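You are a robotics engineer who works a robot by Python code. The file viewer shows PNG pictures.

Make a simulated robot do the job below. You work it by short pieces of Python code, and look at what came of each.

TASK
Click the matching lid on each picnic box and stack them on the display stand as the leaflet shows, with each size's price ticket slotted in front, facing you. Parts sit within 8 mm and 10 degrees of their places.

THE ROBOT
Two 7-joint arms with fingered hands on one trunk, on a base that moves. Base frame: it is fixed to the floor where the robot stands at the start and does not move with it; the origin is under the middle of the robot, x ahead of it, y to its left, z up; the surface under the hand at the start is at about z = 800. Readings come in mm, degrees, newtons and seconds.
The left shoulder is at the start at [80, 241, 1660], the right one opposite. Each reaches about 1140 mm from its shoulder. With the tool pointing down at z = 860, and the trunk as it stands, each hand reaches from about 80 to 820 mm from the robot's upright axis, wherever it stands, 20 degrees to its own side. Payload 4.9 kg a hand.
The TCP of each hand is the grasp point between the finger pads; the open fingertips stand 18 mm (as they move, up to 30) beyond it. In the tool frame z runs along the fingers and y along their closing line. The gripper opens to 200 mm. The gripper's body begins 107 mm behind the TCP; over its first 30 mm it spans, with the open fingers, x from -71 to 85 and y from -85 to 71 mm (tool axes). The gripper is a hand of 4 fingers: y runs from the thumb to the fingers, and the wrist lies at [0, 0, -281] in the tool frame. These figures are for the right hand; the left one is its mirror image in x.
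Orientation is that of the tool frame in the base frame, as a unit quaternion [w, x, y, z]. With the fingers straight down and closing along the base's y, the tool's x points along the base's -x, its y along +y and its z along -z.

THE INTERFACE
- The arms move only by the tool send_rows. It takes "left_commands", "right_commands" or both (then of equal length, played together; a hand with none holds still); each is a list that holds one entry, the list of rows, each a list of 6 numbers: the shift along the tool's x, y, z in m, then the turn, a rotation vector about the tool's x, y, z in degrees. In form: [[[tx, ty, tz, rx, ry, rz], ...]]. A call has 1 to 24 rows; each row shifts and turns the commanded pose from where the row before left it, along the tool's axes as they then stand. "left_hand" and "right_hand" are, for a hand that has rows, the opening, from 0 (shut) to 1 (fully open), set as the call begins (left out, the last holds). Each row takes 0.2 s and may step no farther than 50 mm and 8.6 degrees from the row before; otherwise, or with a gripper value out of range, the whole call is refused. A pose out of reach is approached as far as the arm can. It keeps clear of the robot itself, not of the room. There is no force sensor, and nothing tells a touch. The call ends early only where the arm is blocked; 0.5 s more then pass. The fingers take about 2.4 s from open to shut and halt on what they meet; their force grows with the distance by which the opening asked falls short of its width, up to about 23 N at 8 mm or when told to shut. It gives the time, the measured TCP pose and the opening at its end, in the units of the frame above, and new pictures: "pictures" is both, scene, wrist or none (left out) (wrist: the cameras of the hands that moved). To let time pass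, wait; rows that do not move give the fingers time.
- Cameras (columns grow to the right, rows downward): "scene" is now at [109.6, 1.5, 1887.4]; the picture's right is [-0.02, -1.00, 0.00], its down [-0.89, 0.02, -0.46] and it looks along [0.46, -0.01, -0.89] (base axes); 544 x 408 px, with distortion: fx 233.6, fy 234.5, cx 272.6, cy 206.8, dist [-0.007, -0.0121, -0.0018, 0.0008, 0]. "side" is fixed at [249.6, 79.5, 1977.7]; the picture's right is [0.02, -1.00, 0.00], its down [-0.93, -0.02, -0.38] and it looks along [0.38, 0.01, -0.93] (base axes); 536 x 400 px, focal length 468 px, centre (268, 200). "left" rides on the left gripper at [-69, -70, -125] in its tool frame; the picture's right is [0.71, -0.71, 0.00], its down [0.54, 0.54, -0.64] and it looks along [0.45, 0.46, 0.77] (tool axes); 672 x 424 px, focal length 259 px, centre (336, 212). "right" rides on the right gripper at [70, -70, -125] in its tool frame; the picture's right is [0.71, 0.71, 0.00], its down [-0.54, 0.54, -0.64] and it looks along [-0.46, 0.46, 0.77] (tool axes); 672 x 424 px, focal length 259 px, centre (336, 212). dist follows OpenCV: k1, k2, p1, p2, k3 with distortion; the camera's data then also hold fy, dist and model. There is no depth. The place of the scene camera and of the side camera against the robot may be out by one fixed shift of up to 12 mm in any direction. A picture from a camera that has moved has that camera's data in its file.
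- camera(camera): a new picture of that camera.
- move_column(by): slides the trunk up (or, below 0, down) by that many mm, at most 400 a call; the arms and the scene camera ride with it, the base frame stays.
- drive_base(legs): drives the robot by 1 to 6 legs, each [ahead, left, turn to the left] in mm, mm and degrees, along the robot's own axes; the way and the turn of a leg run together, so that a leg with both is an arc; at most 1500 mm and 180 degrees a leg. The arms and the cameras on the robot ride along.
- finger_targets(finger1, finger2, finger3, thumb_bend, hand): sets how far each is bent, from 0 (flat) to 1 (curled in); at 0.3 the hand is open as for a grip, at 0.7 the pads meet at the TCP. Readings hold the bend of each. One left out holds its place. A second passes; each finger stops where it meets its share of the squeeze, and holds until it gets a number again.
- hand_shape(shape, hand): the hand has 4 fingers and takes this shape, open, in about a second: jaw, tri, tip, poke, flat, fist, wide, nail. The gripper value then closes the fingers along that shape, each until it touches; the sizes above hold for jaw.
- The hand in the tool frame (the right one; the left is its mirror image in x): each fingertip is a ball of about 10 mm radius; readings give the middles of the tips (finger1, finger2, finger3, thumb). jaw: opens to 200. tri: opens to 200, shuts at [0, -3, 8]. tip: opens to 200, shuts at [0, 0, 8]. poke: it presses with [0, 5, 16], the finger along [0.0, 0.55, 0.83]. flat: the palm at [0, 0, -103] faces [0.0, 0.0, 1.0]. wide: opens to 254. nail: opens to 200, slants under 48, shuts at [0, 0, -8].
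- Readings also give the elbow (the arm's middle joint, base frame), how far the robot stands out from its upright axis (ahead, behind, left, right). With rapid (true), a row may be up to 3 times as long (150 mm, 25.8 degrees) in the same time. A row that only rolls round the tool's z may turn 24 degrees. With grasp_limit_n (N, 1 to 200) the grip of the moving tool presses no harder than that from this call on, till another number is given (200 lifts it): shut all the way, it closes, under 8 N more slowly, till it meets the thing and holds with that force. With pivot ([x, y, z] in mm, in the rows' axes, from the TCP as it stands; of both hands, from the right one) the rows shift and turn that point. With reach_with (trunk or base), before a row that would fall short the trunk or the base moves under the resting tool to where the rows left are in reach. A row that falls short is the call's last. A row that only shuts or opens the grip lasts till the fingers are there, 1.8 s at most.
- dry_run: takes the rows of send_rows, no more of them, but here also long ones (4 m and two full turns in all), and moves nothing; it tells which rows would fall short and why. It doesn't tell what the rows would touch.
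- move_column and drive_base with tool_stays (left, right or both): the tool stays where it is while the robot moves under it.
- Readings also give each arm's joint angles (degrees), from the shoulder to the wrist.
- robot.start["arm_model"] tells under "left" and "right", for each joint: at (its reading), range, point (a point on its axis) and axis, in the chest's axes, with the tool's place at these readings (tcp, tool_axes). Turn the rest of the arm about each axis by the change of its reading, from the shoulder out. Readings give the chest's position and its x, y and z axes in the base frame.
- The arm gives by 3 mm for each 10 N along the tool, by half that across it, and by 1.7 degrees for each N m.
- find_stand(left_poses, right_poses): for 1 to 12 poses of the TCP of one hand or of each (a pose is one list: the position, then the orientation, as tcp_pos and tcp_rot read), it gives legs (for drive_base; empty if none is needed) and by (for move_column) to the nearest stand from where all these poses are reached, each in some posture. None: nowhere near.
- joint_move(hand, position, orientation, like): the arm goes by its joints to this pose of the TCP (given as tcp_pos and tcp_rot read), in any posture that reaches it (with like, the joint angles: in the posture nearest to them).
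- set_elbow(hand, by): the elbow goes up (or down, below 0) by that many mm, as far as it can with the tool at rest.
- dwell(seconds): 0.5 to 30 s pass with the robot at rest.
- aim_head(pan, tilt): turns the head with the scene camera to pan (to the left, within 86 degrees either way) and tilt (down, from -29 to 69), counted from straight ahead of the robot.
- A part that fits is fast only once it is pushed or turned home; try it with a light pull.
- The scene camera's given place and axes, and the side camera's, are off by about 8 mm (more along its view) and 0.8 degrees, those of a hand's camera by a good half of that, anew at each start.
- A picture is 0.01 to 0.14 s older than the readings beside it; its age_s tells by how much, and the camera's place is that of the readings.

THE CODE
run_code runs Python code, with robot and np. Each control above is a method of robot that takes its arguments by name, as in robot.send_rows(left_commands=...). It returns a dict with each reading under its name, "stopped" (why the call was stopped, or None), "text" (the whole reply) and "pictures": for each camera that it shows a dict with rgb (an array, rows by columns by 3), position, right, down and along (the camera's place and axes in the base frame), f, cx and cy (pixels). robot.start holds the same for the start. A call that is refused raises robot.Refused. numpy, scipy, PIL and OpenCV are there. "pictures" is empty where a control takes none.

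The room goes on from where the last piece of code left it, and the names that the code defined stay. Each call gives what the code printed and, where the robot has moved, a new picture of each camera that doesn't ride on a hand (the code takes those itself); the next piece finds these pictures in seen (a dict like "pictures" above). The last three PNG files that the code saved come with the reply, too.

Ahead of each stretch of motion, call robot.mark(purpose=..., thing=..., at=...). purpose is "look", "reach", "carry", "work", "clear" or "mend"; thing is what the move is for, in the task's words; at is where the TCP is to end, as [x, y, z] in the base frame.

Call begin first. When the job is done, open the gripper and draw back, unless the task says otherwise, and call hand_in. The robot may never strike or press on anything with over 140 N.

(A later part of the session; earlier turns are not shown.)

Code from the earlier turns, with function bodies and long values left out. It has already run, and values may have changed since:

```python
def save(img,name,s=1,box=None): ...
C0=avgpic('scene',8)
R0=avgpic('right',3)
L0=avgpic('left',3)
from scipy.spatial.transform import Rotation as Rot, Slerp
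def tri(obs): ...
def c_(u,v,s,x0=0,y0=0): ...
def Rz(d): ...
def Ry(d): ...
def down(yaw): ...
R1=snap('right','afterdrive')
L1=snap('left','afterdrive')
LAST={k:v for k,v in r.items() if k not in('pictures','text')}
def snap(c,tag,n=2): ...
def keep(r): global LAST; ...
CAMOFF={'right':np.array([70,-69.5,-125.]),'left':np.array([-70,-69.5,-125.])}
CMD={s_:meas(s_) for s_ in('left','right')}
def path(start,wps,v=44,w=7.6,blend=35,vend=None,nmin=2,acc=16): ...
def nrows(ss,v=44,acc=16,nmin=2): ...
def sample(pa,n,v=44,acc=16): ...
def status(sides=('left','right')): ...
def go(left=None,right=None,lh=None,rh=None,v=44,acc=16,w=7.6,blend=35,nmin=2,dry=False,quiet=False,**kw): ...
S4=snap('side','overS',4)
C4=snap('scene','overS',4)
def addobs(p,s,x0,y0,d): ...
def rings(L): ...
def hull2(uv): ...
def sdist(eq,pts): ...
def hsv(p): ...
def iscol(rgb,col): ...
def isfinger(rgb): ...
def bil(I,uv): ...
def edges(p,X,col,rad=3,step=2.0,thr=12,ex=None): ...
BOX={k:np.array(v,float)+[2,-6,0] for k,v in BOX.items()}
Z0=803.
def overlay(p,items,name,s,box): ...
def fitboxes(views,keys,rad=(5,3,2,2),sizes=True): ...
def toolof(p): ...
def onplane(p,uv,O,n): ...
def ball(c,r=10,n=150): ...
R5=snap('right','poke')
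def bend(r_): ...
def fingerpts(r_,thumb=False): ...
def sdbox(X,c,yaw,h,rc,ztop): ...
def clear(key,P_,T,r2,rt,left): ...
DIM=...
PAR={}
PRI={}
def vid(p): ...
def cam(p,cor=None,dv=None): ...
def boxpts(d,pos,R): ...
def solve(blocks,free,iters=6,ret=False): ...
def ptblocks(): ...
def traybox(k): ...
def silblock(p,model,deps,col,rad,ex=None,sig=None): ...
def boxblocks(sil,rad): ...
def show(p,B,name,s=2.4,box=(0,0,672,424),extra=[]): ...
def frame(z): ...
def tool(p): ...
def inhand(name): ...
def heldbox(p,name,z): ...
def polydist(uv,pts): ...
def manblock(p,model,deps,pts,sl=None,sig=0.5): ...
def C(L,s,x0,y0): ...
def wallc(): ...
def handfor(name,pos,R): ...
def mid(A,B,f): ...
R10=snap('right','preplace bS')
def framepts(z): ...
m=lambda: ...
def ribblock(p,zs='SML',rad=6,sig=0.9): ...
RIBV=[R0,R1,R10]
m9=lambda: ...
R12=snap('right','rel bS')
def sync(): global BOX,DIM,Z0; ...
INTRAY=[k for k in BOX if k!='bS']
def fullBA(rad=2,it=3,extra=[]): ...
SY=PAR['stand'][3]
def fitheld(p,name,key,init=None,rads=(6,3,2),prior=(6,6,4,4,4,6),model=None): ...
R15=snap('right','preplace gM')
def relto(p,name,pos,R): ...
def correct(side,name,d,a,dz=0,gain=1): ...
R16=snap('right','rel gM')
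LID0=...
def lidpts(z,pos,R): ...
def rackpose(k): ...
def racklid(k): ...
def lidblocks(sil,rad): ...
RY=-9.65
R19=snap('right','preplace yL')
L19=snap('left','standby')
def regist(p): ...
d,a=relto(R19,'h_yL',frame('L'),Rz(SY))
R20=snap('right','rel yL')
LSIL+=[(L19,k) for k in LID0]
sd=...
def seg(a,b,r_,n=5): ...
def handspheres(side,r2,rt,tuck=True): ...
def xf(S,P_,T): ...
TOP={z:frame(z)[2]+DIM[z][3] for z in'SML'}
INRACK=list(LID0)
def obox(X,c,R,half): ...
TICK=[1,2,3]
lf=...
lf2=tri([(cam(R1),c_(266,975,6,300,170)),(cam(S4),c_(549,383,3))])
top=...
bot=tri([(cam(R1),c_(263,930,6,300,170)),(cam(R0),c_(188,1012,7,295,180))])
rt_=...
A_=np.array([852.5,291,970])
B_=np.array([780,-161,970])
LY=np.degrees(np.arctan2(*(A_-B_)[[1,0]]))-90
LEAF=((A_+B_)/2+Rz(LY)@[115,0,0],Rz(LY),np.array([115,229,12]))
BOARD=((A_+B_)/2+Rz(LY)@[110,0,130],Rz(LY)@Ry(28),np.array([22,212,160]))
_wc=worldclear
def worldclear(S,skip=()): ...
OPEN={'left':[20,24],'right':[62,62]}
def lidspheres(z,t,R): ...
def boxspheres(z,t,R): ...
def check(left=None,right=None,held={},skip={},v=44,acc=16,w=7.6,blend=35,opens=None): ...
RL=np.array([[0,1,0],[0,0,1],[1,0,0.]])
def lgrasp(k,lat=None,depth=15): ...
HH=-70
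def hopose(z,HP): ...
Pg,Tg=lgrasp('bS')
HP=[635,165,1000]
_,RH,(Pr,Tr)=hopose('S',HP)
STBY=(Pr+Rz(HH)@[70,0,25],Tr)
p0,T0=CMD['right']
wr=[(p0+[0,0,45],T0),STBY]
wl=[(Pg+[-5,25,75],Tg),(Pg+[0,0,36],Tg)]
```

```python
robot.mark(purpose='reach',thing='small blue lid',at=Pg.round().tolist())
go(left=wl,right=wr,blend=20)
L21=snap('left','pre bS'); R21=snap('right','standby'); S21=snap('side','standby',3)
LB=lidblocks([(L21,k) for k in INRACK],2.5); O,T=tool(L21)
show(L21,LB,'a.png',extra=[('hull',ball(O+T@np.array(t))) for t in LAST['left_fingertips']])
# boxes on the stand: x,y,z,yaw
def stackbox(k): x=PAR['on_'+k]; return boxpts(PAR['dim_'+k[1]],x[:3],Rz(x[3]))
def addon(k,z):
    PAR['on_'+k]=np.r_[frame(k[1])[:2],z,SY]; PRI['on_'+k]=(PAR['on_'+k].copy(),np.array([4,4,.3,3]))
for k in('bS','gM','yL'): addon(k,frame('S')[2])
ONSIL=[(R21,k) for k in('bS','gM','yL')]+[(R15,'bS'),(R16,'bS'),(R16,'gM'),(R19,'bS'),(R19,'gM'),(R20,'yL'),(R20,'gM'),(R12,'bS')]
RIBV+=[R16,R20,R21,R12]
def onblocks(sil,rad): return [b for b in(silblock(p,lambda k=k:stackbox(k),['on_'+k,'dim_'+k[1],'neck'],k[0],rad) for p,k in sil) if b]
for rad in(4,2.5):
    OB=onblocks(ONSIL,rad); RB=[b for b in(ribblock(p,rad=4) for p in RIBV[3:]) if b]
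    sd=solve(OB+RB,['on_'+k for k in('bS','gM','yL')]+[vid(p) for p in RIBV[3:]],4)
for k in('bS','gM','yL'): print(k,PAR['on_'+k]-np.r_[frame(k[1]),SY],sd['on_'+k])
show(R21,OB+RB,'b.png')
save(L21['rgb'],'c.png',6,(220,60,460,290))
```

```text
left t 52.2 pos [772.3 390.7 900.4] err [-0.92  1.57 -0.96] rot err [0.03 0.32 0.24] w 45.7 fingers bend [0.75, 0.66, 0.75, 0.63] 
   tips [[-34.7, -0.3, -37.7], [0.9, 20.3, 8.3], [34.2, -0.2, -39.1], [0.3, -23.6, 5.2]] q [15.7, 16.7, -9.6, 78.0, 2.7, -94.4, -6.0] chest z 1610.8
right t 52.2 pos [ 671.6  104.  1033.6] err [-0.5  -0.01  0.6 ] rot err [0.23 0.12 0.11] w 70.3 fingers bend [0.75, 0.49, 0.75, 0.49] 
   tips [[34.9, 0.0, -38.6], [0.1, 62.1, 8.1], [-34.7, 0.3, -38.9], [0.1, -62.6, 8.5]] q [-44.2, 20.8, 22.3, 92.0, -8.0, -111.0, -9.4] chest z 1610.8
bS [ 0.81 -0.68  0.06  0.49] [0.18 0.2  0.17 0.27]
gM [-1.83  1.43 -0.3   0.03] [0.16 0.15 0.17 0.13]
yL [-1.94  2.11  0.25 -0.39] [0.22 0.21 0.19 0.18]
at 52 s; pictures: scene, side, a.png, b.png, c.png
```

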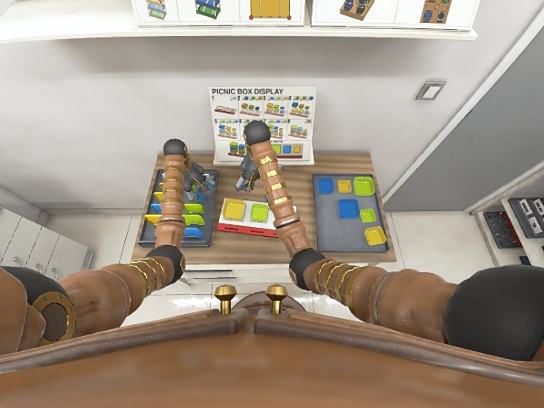

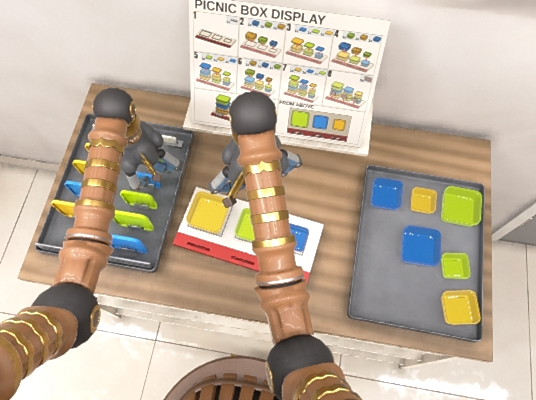

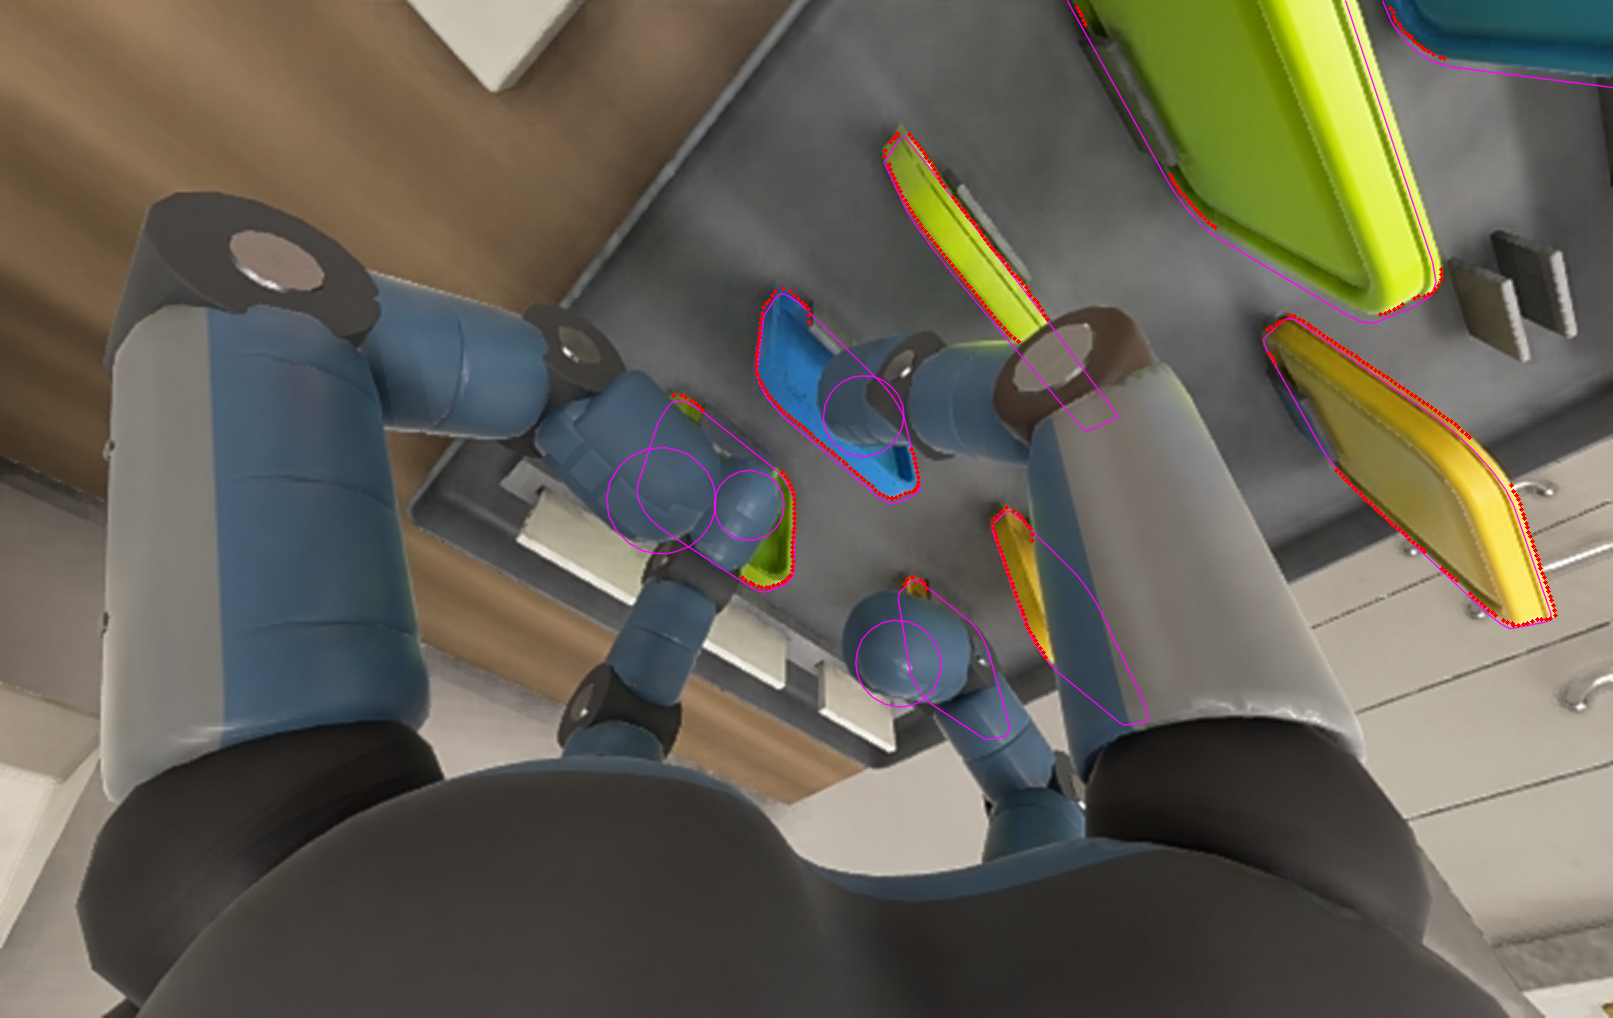

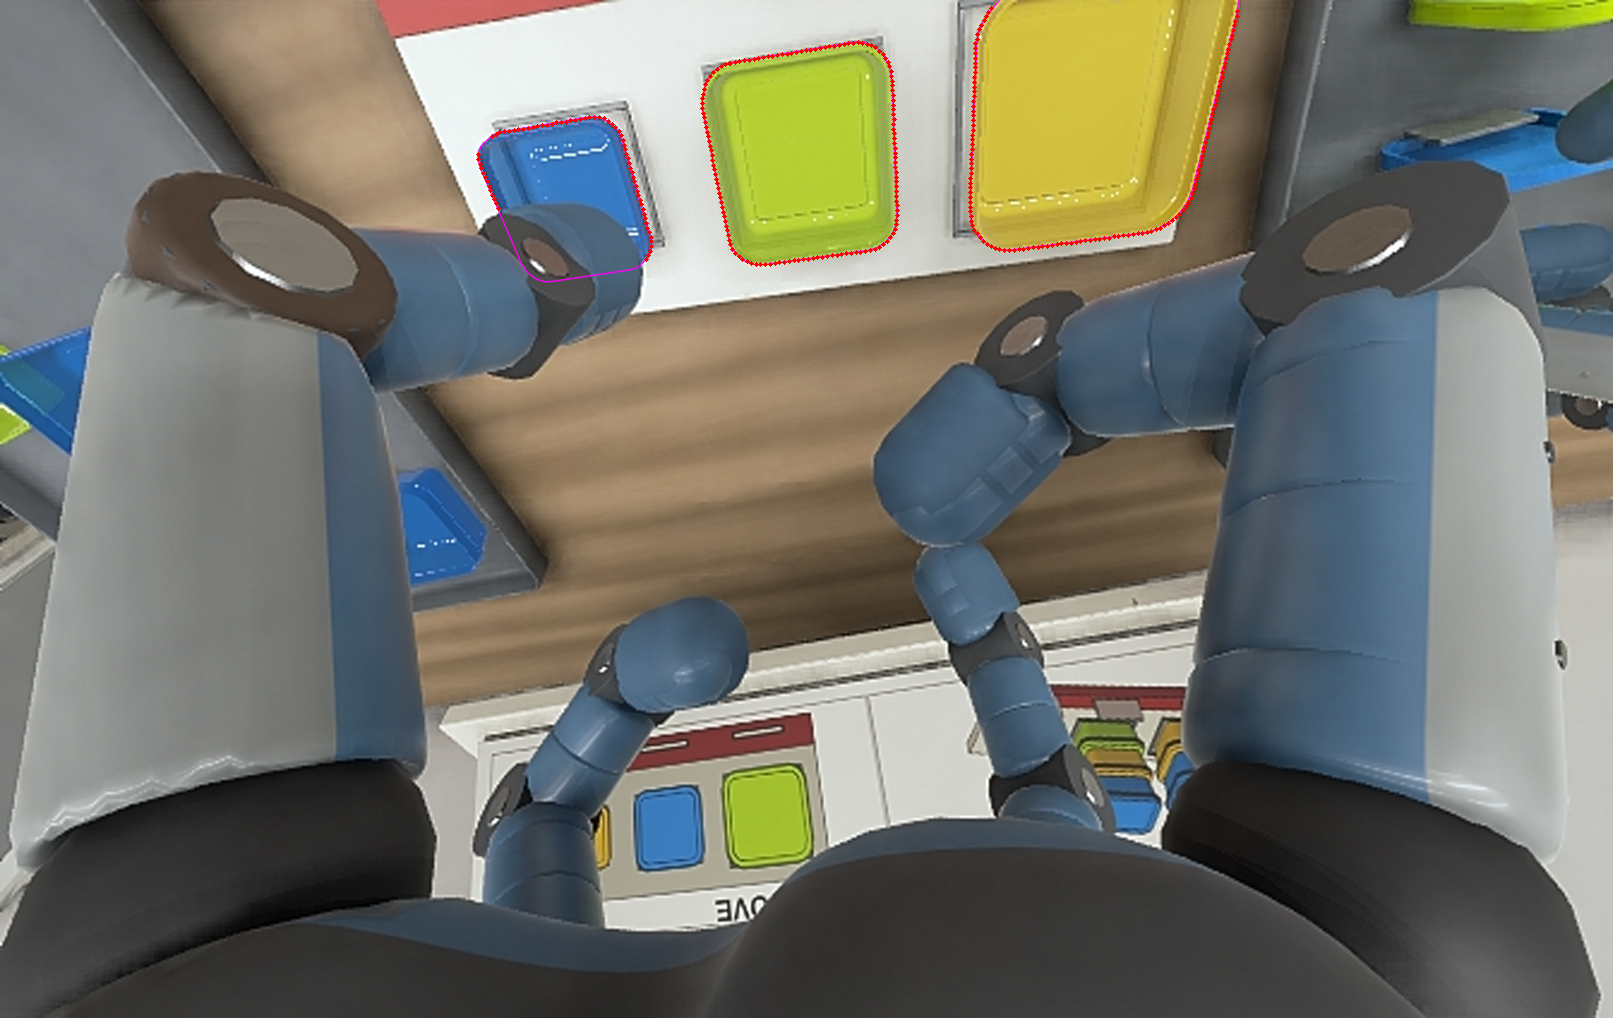

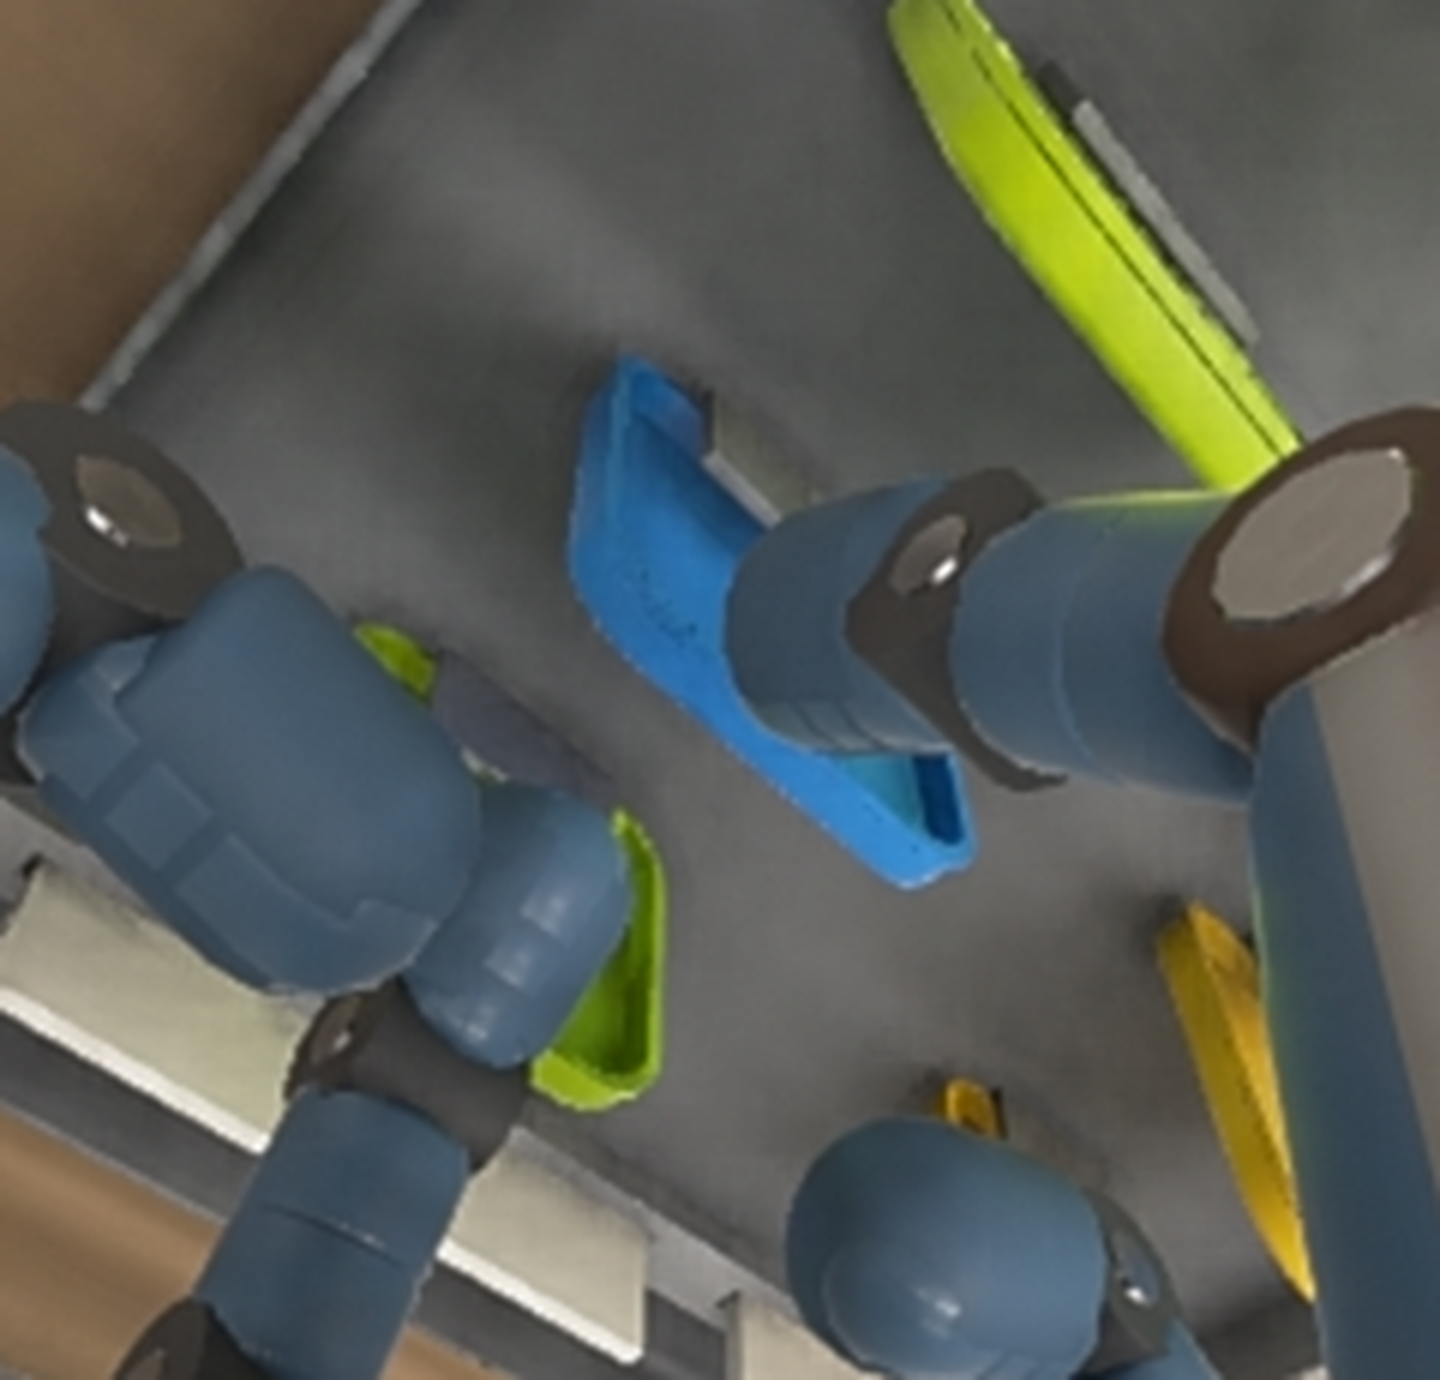

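```python
LSIL+=[(L21,k) for k in INRACK]
addobs(L21,2.4,0,0,dict(tBL=(790,804),BL=(496,93),c1=(1525,359),c2=(1508,281),c3=(1572,335),c4=(1556,251),k1L=(894,747),k1R=(822,708),k2L=(784,685),k3R=(518,538)))
def lidBA(rads=(3,2)):
    lv=[]
    for p,_ in LSIL:
        if p['cam']=='left' and vid(p) not in lv: lv.append(vid(p))
    for rad in rads:
        LB=lidblocks(LSIL,rad); sd=solve(LB+ptblocks(),['lid_'+k for k in LID0]+['ldim_S','ldim_M','ldim_L','lth','z1','cor_left']+lv+[k for k in PAR if k[:4] in('pt_c','pt_w','pt_k')]+['pt_tFL','pt_tBL'],4)
    for k in sd:
        if not k.startswith('pt_c'): print(k,PAR[k],'+-',sd[k])
    return LB
LB=lidBA()
O,T=tool(L21); print('tool-cmd',O-CMD['left'][0])
Pg,Tg=lgrasp('bS'); print(Pg)
check(left=[(Pg,Tg)],skip={'left':['lid_bS']})
go(left=[(Pg,Tg)],acc=10)
L22=snap('left','at bS')
r=keep(robot.finger_targets(finger2=0.73,thumb_bend=0.685,hand='left')); status(['left'])
L23=snap('left','grip bS')
save(np.vstack([L22['rgb'][110:270,240:460],L23['rgb'][110:270,240:460]]),'a.png',5)
```

```text
lid_yS [860.29 544.65  -9.91  -0.91] +- [0.62 0.44 0.66 0.7 ]
lid_gS [835.22 397.12  -9.68  -0.82] +- [0.34 0.24 0.36 0.37]
lid_yM [799.59 555.37  -9.9   -0.32] +- [0.28 0.33 0.2  0.19]
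lid_bS [774.21 407.52  -9.66  -0.53] +- [0.25 0.19 0.21 0.22]
lid_bM [738.58 565.57  -9.65  -0.13] +- [0.25 0.33 0.17 0.17]
lid_gM [713.58 418.04  -9.67  -0.43] +- [0.16 0.24 0.13 0.11]
lid_yL [677.25 575.69  -9.62  -0.01] +- [0.17 0.33 0.08 0.08]
lid_gL [652.52 428.19  -9.61  -0.25] +- [0.14 0.26 0.1  0.09]
lid_bL [591.3  438.85  -9.64  -0.1 ] +- [0.16 0.26 0.17 0.12]
ldim_S [33.19 12.49] +- [0.15 0.5 ]
ldim_M [40.96 15.67] +- [0.16 0.62]
ldim_L [48.8  18.21] +- [0.17 0.46]
lth [8.53 1.5 ] +- [0.08 0.14]
z1 [805.49] +- [0.3]
cor_left [ 3.78  2.43 -2.07 -0.19 -0.13  0.01] +- [0.42 0.45 0.42 0.06 0.06 0.06]
dv_1 [ 0.12  0.31  0.42  0.03 -0.02 -0.01] +- [0.44 0.46 0.56 0.07 0.06 0.06]
dv_5 [-0.04 -0.8  -0.5  -0.08 -0.05  0.01] +- [0.41 0.43 0.46 0.07 0.06 0.06]
dv_35 [-0.41 -0.4   0.12 -0.01 -0.02 -0.07] +- [0.38 0.41 0.42 0.06 0.06 0.05]
dv_37 [ 0.87  0.67  0.1   0.09 -0.04  0.06] +- [0.37 0.39 0.43 0.06 0.06 0.05]
pt_k1L [940.03 576.7  843.48] +- [1.19 1.28 1.06]
pt_k1R [932.17 517.7  842.74] +- [1.24 1.14 1.13]
pt_k2L [925.28 488.19 843.73] +- [1.19 0.99 1.07]
pt_k2R [915.99 427.02 842.97] +- [1.45 1.37 1.49]
pt_k3L [910.39 399.25 844.06] +- [1.36 1.24 1.41]
pt_k3R [902.17 340.48 844.55] +- [0.82 0.36 0.78]
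pt_wL [590.8  664.67 852.14] +- [0.34 1.05 1.28]
pt_wR [540.26 370.54 851.75] +- [0.33 0.83 0.58]
pt_tFL [515.1  716.71 801.4 ] +- [0.33 0.57 0.29]
pt_tBL [1111.9  619.8  801.4] +- [0.79 0.66 0.29]
tool-cmd [1.52 2.35 1.73]
[773.31 389.23 865.36]
3 rows {'left': (-5.2, 'lid_gM', 3), 'hands': (130.8, '((92), (57))', 0.5)}
left t 53.2 pos [774.8 390.  865.2] err [ 1.49  0.77 -0.16] rot err [-0.06  0.25  0.24] w 45.7 fingers bend [0.75, 0.66, 0.75, 0.63] 
   tips [[-34.7, -0.3, -37.7], [0.9, 20.3, 8.3], [34.2, -0.2, -39.1], [0.3, -23.6, 5.2]] q [15.4, 17.4, -9.5, 72.0, 2.8, -89.1, -6.1] chest z 1610.8
left t 54.4 pos [774.7 390.1 865.1] err [ 1.39  0.87 -0.26] rot err [-0.07  0.09  0.32] w 42.4 fingers bend [0.75, 0.72, 0.75, 0.68] 
   tips [[-34.7, -0.3, -37.7], [0.0, 4.7, 4.1], [34.2, -0.2, -39.1], [-0.5, -13.2, 6.6]] q [15.4, 17.4, -9.5, 72.1, 2.8, -89.1, -6.1] chest z 1610.8
at 54 s; pictures: scene, side, a.png
```

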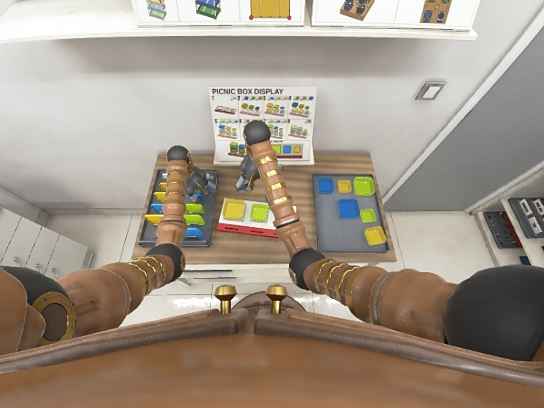

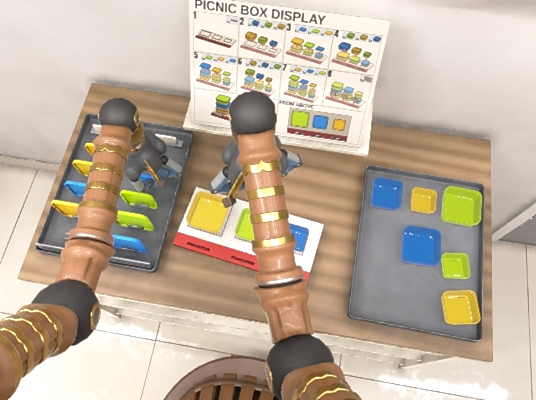

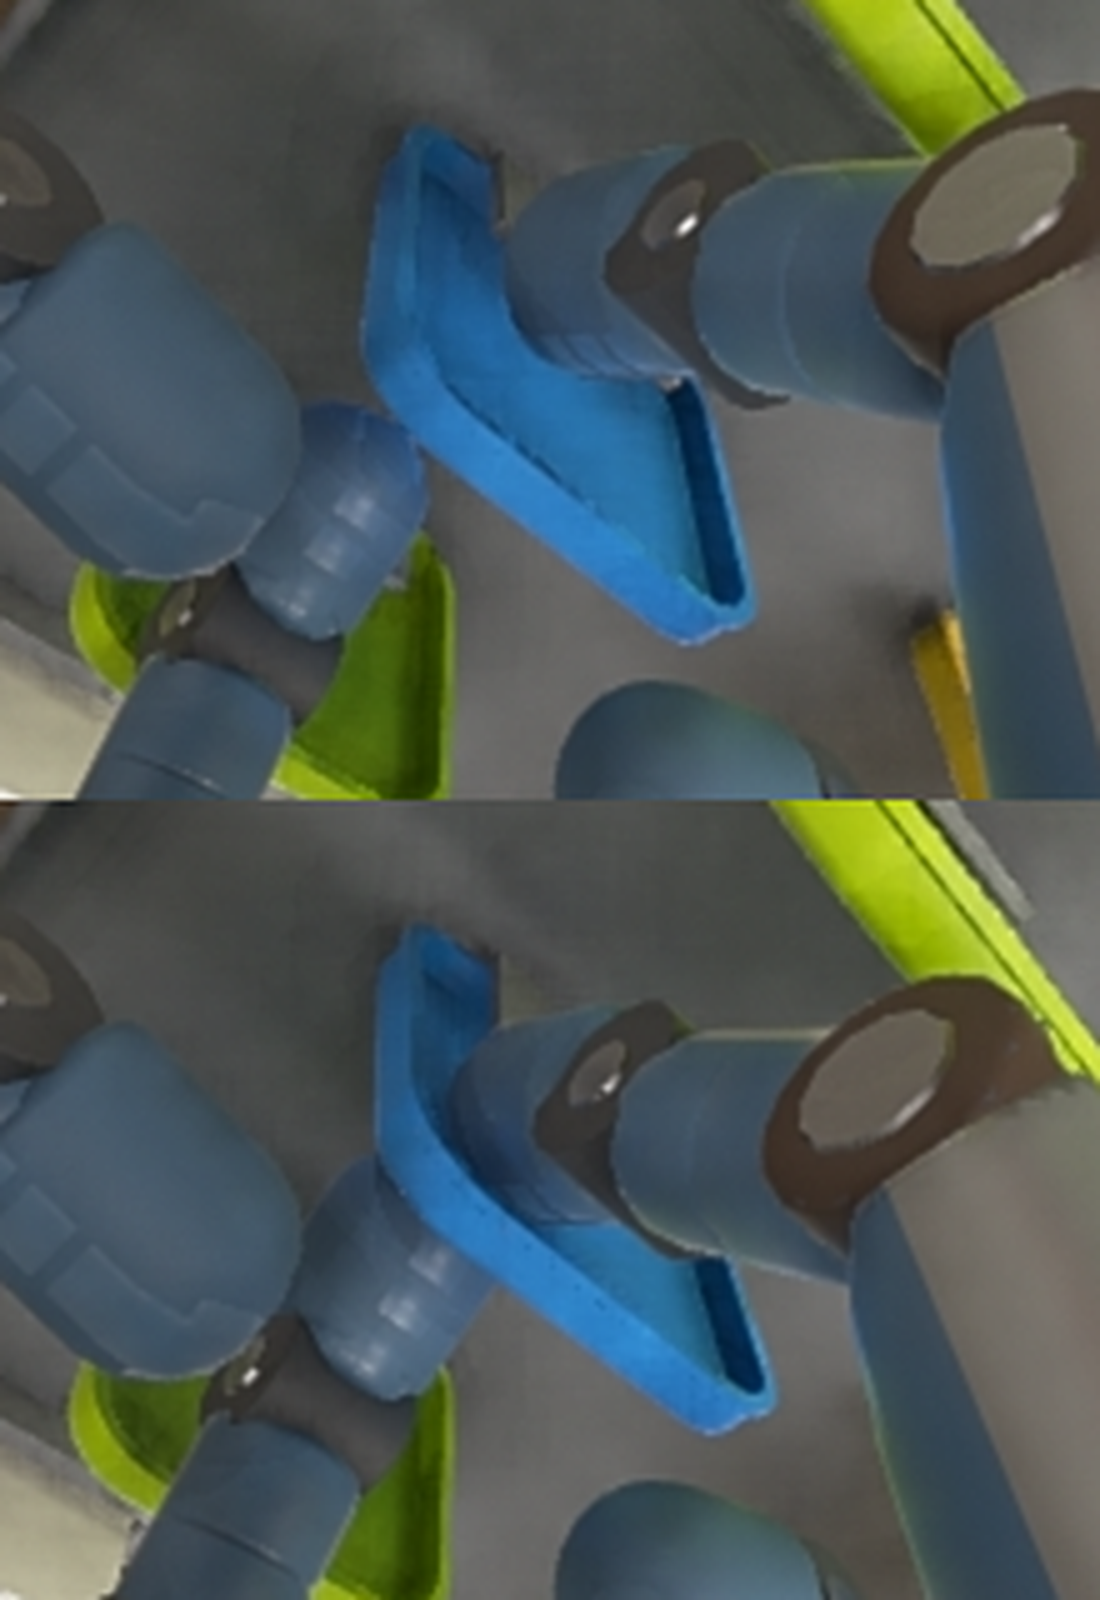

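```python
def check(left=None,right=None,held={},skip={},v=44,acc=16,w=7.6,blend=35,opens=None,need=3):
    W={s_:x for s_,x in(('left',left),('right',right)) if x is not None}
    PA={s_:path(CMD[s_],x,v,w,blend) for s_,x in W.items()}; n=max(nrows(pa[0],v,acc) for pa in PA.values())
    PS={s_:[CMD[s_]]+(sample(PA[s_],n,v,acc) if s_ in W else [CMD[s_]]*n) for s_ in CMD}
    op=opens or {s_:[LAST[s_+'_fingertips'][1][1],-LAST[s_+'_fingertips'][3][1]] for s_ in CMD}; res={}
    def upd(k,val,i):
        if k not in res or val[0]<res[k][0]: res[k]=(val[0],val[1],round(i,1))
    for i in range(n):
        for f in(0.5,1):
            SS={}
            for s_ in PS:
                P_=PS[s_][i][0]*(1-f)+PS[s_][i+1][0]*f; T=mid(PS[s_][i][1],PS[s_][i+1][1],f)
                SS[s_]=xf(handspheres(s_,*op[s_]),P_,T)
                if s_ in W:
                    upd(s_,worldclear(SS[s_],skip.get(s_,())),i+f)
                    if s_ in held and i>=1: upd(s_+' load',worldclear(xf(held[s_],P_,T),skip.get(s_,())),i+f)
            a,b=SS['left'],SS['right']; D=np.linalg.norm(a[:,None,:3]-b[None,:,:3],axis=2)-a[:,None,3]-b[None,:,3]
            upd('hands',(round(float(D.min()),1),np.unravel_index(D.argmin(),D.shape)),i+f)
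    print(n,'rows',{k:(v_[0],str(v_[1]).replace('np.int64',''),v_[2]) for k,v_ in res.items()})
    return min(v_[0] for v_ in res.values())>=need
def settle(sides,n=2,**kw):
    r=keep(robot.send_rows(**{s_+'_commands':[[[0]*6]*n] for s_ in sides},**kw)); return r
_sample=sample
TAIL=[0]
def sample(pa,n,v=44,acc=16):
    ps=_sample(pa,n,v,acc); return ps
def lidinleft(name):
    x=PAR[name]; return x[:3],Rot.from_rotvec(np.radians(x[3:6])).as_matrix()@RL
def leftlid(p,name,z):
    O,T=tool(p); t,R=lidinleft(name); return lidpts(z,O+T@t,T@R)
c,R=rackpose('bS'); O,T=tool(L23)
bl=fitheld(L23,'l_bS','bS',np.r_[T.T@(c-O)+[0,-2,0],0,0,0],model=lambda:leftlid(L23,'l_bS','S'),rads=(5,3,2))
t,Ro=lidinleft('l_bS')
def leftfor(name,pos,R):
    t,Ro=lidinleft(name); T=R@Ro.T; return np.array(pos)-T@t,T
Ph,Th=leftfor('l_bS',HP,RH); print(Ph,Th[:,2])
p0,T0=CMD['left']
wl=[(p0+[0,0,45],T0),(p0+[-25,-10,105],mid(T0,Th,0.15)),(Ph-Th[:,2]*55+[0,0,5],mid(T0,Th,0.85)),(Ph,Th)]
INRACK.remove('bS')
print(check(left=wl,held={'left':lidspheres('S',t,Ro)},blend=25))
go(left=wl,blend=25,dry=True);
show(L23,[bl],'a.png',6,(240,110,460,270))
```

```text
l_bS [15.73 -6.53 25.78 -3.59 -1.05 -0.18] +- [0.33 0.26 0.56 0.32 0.64 0.28] n 84 med res 0.03
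[ 611.19  182.97 1008.08] [ 0.36 -0.93 -0.06]
17 rows {'left': (5.3, 'lid_gM', 0.5), 'hands': (30.9, '((12), (57))', 17), 'left load': (30.7, 'table', 1.5)}
True
17 rows: every row is in reach
left fingertips at the last pose, as now bent (base frame): [[566.0, 207.0, 1010.0], [614.0, 179.0, 1012.0], [629.0, 232.0, 1010.0], [614.0, 179.0, 994.0]]
at 54 s; pictures: scene, side, a.png
```

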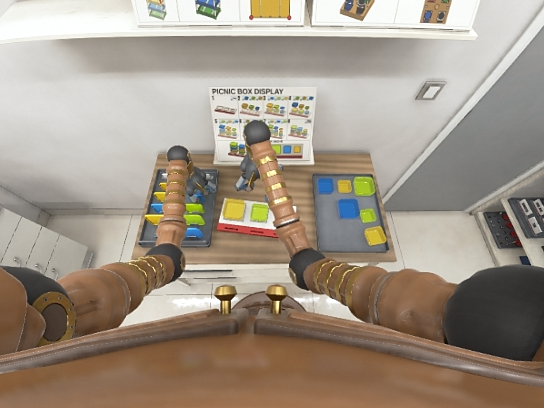

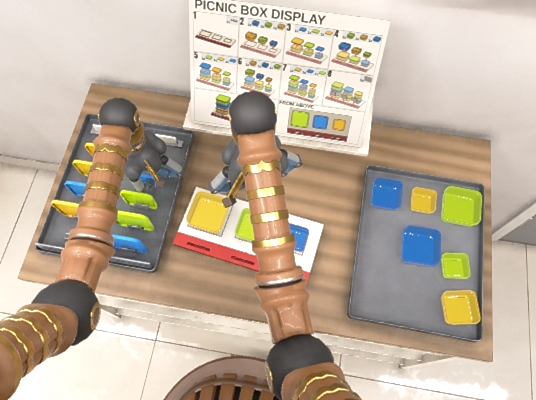

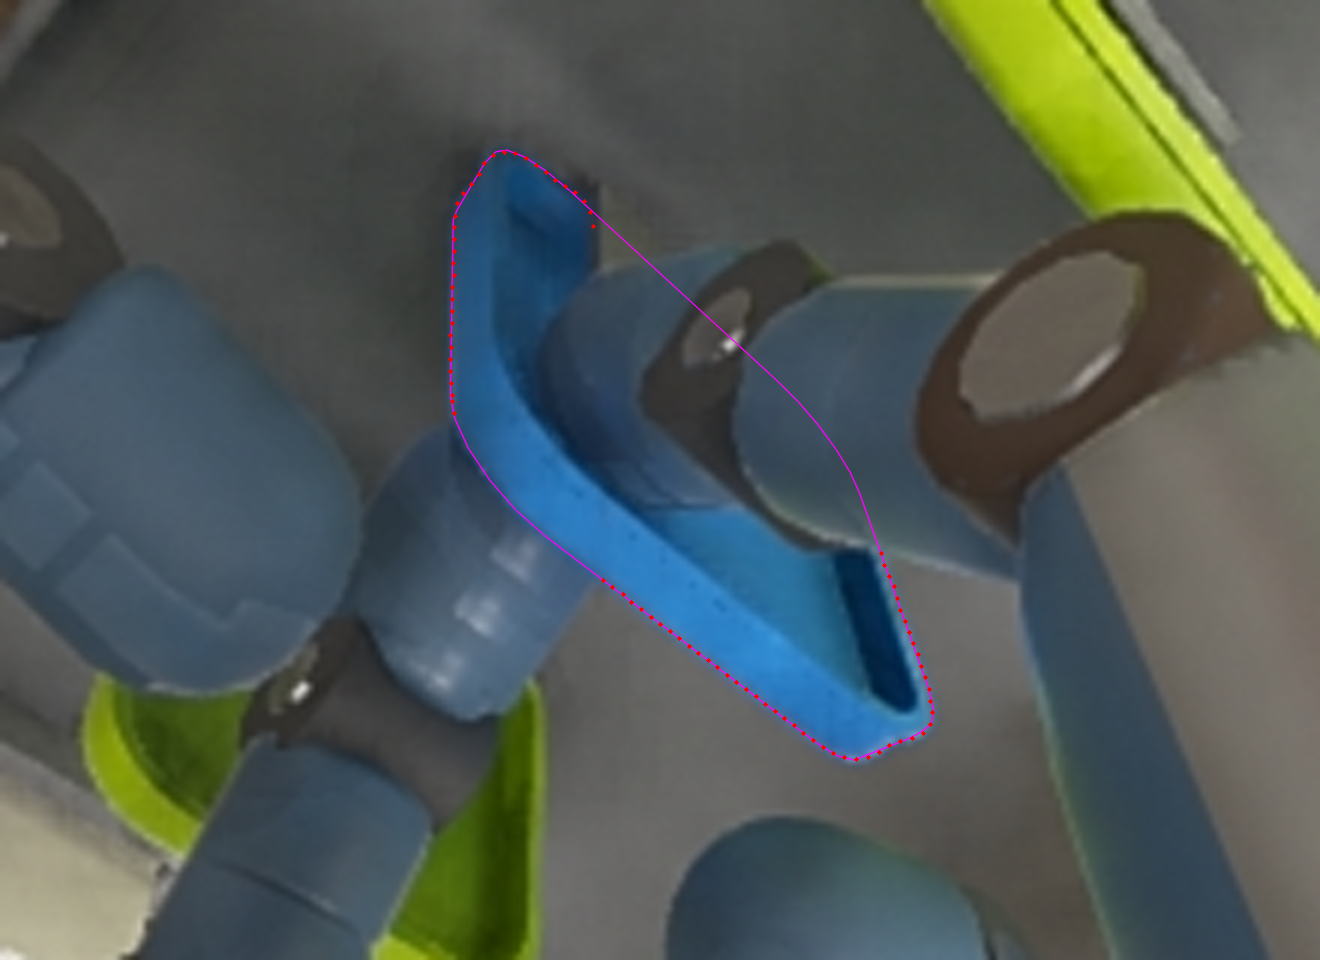

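```python
robot.mark(purpose='carry',thing='small blue lid',at=Ph.round().tolist())
go(left=wl,blend=25)
L24=snap('left','ho bS'); R24=snap('right','ho bS'); S24=snap('side','ho bS',3)
save(S24['rgb'],'c.png',4,(40,60,380,380))
overlay(L24,[('hull',leftlid(L24,'l_bS','S'))],'a.png',4,(180,50,520,320))
overlay(R24,[('hull',leftlid(L24,'l_bS','S'))],'b.png',2.4,(0,0,672,424))
```

```text
left t 58.9 pos [ 610.7  183.7 1006.7] err [-0.49  0.73 -1.38] rot err [0.2  0.24 0.32] w 43.1 fingers bend [0.75, 0.72, 0.75, 0.69] 
   tips [[-34.7, -0.3, -37.7], [1.3, 4.7, 4.0], [34.2, -0.2, -39.1], [-0.6, -13.2, 7.1]] q [14.3, -14.0, 2.3, 90.1, 90.3, -75.1, -103.6] chest z 1611.3
at 59 s; pictures: scene, side, c.png, a.png, b.png
```

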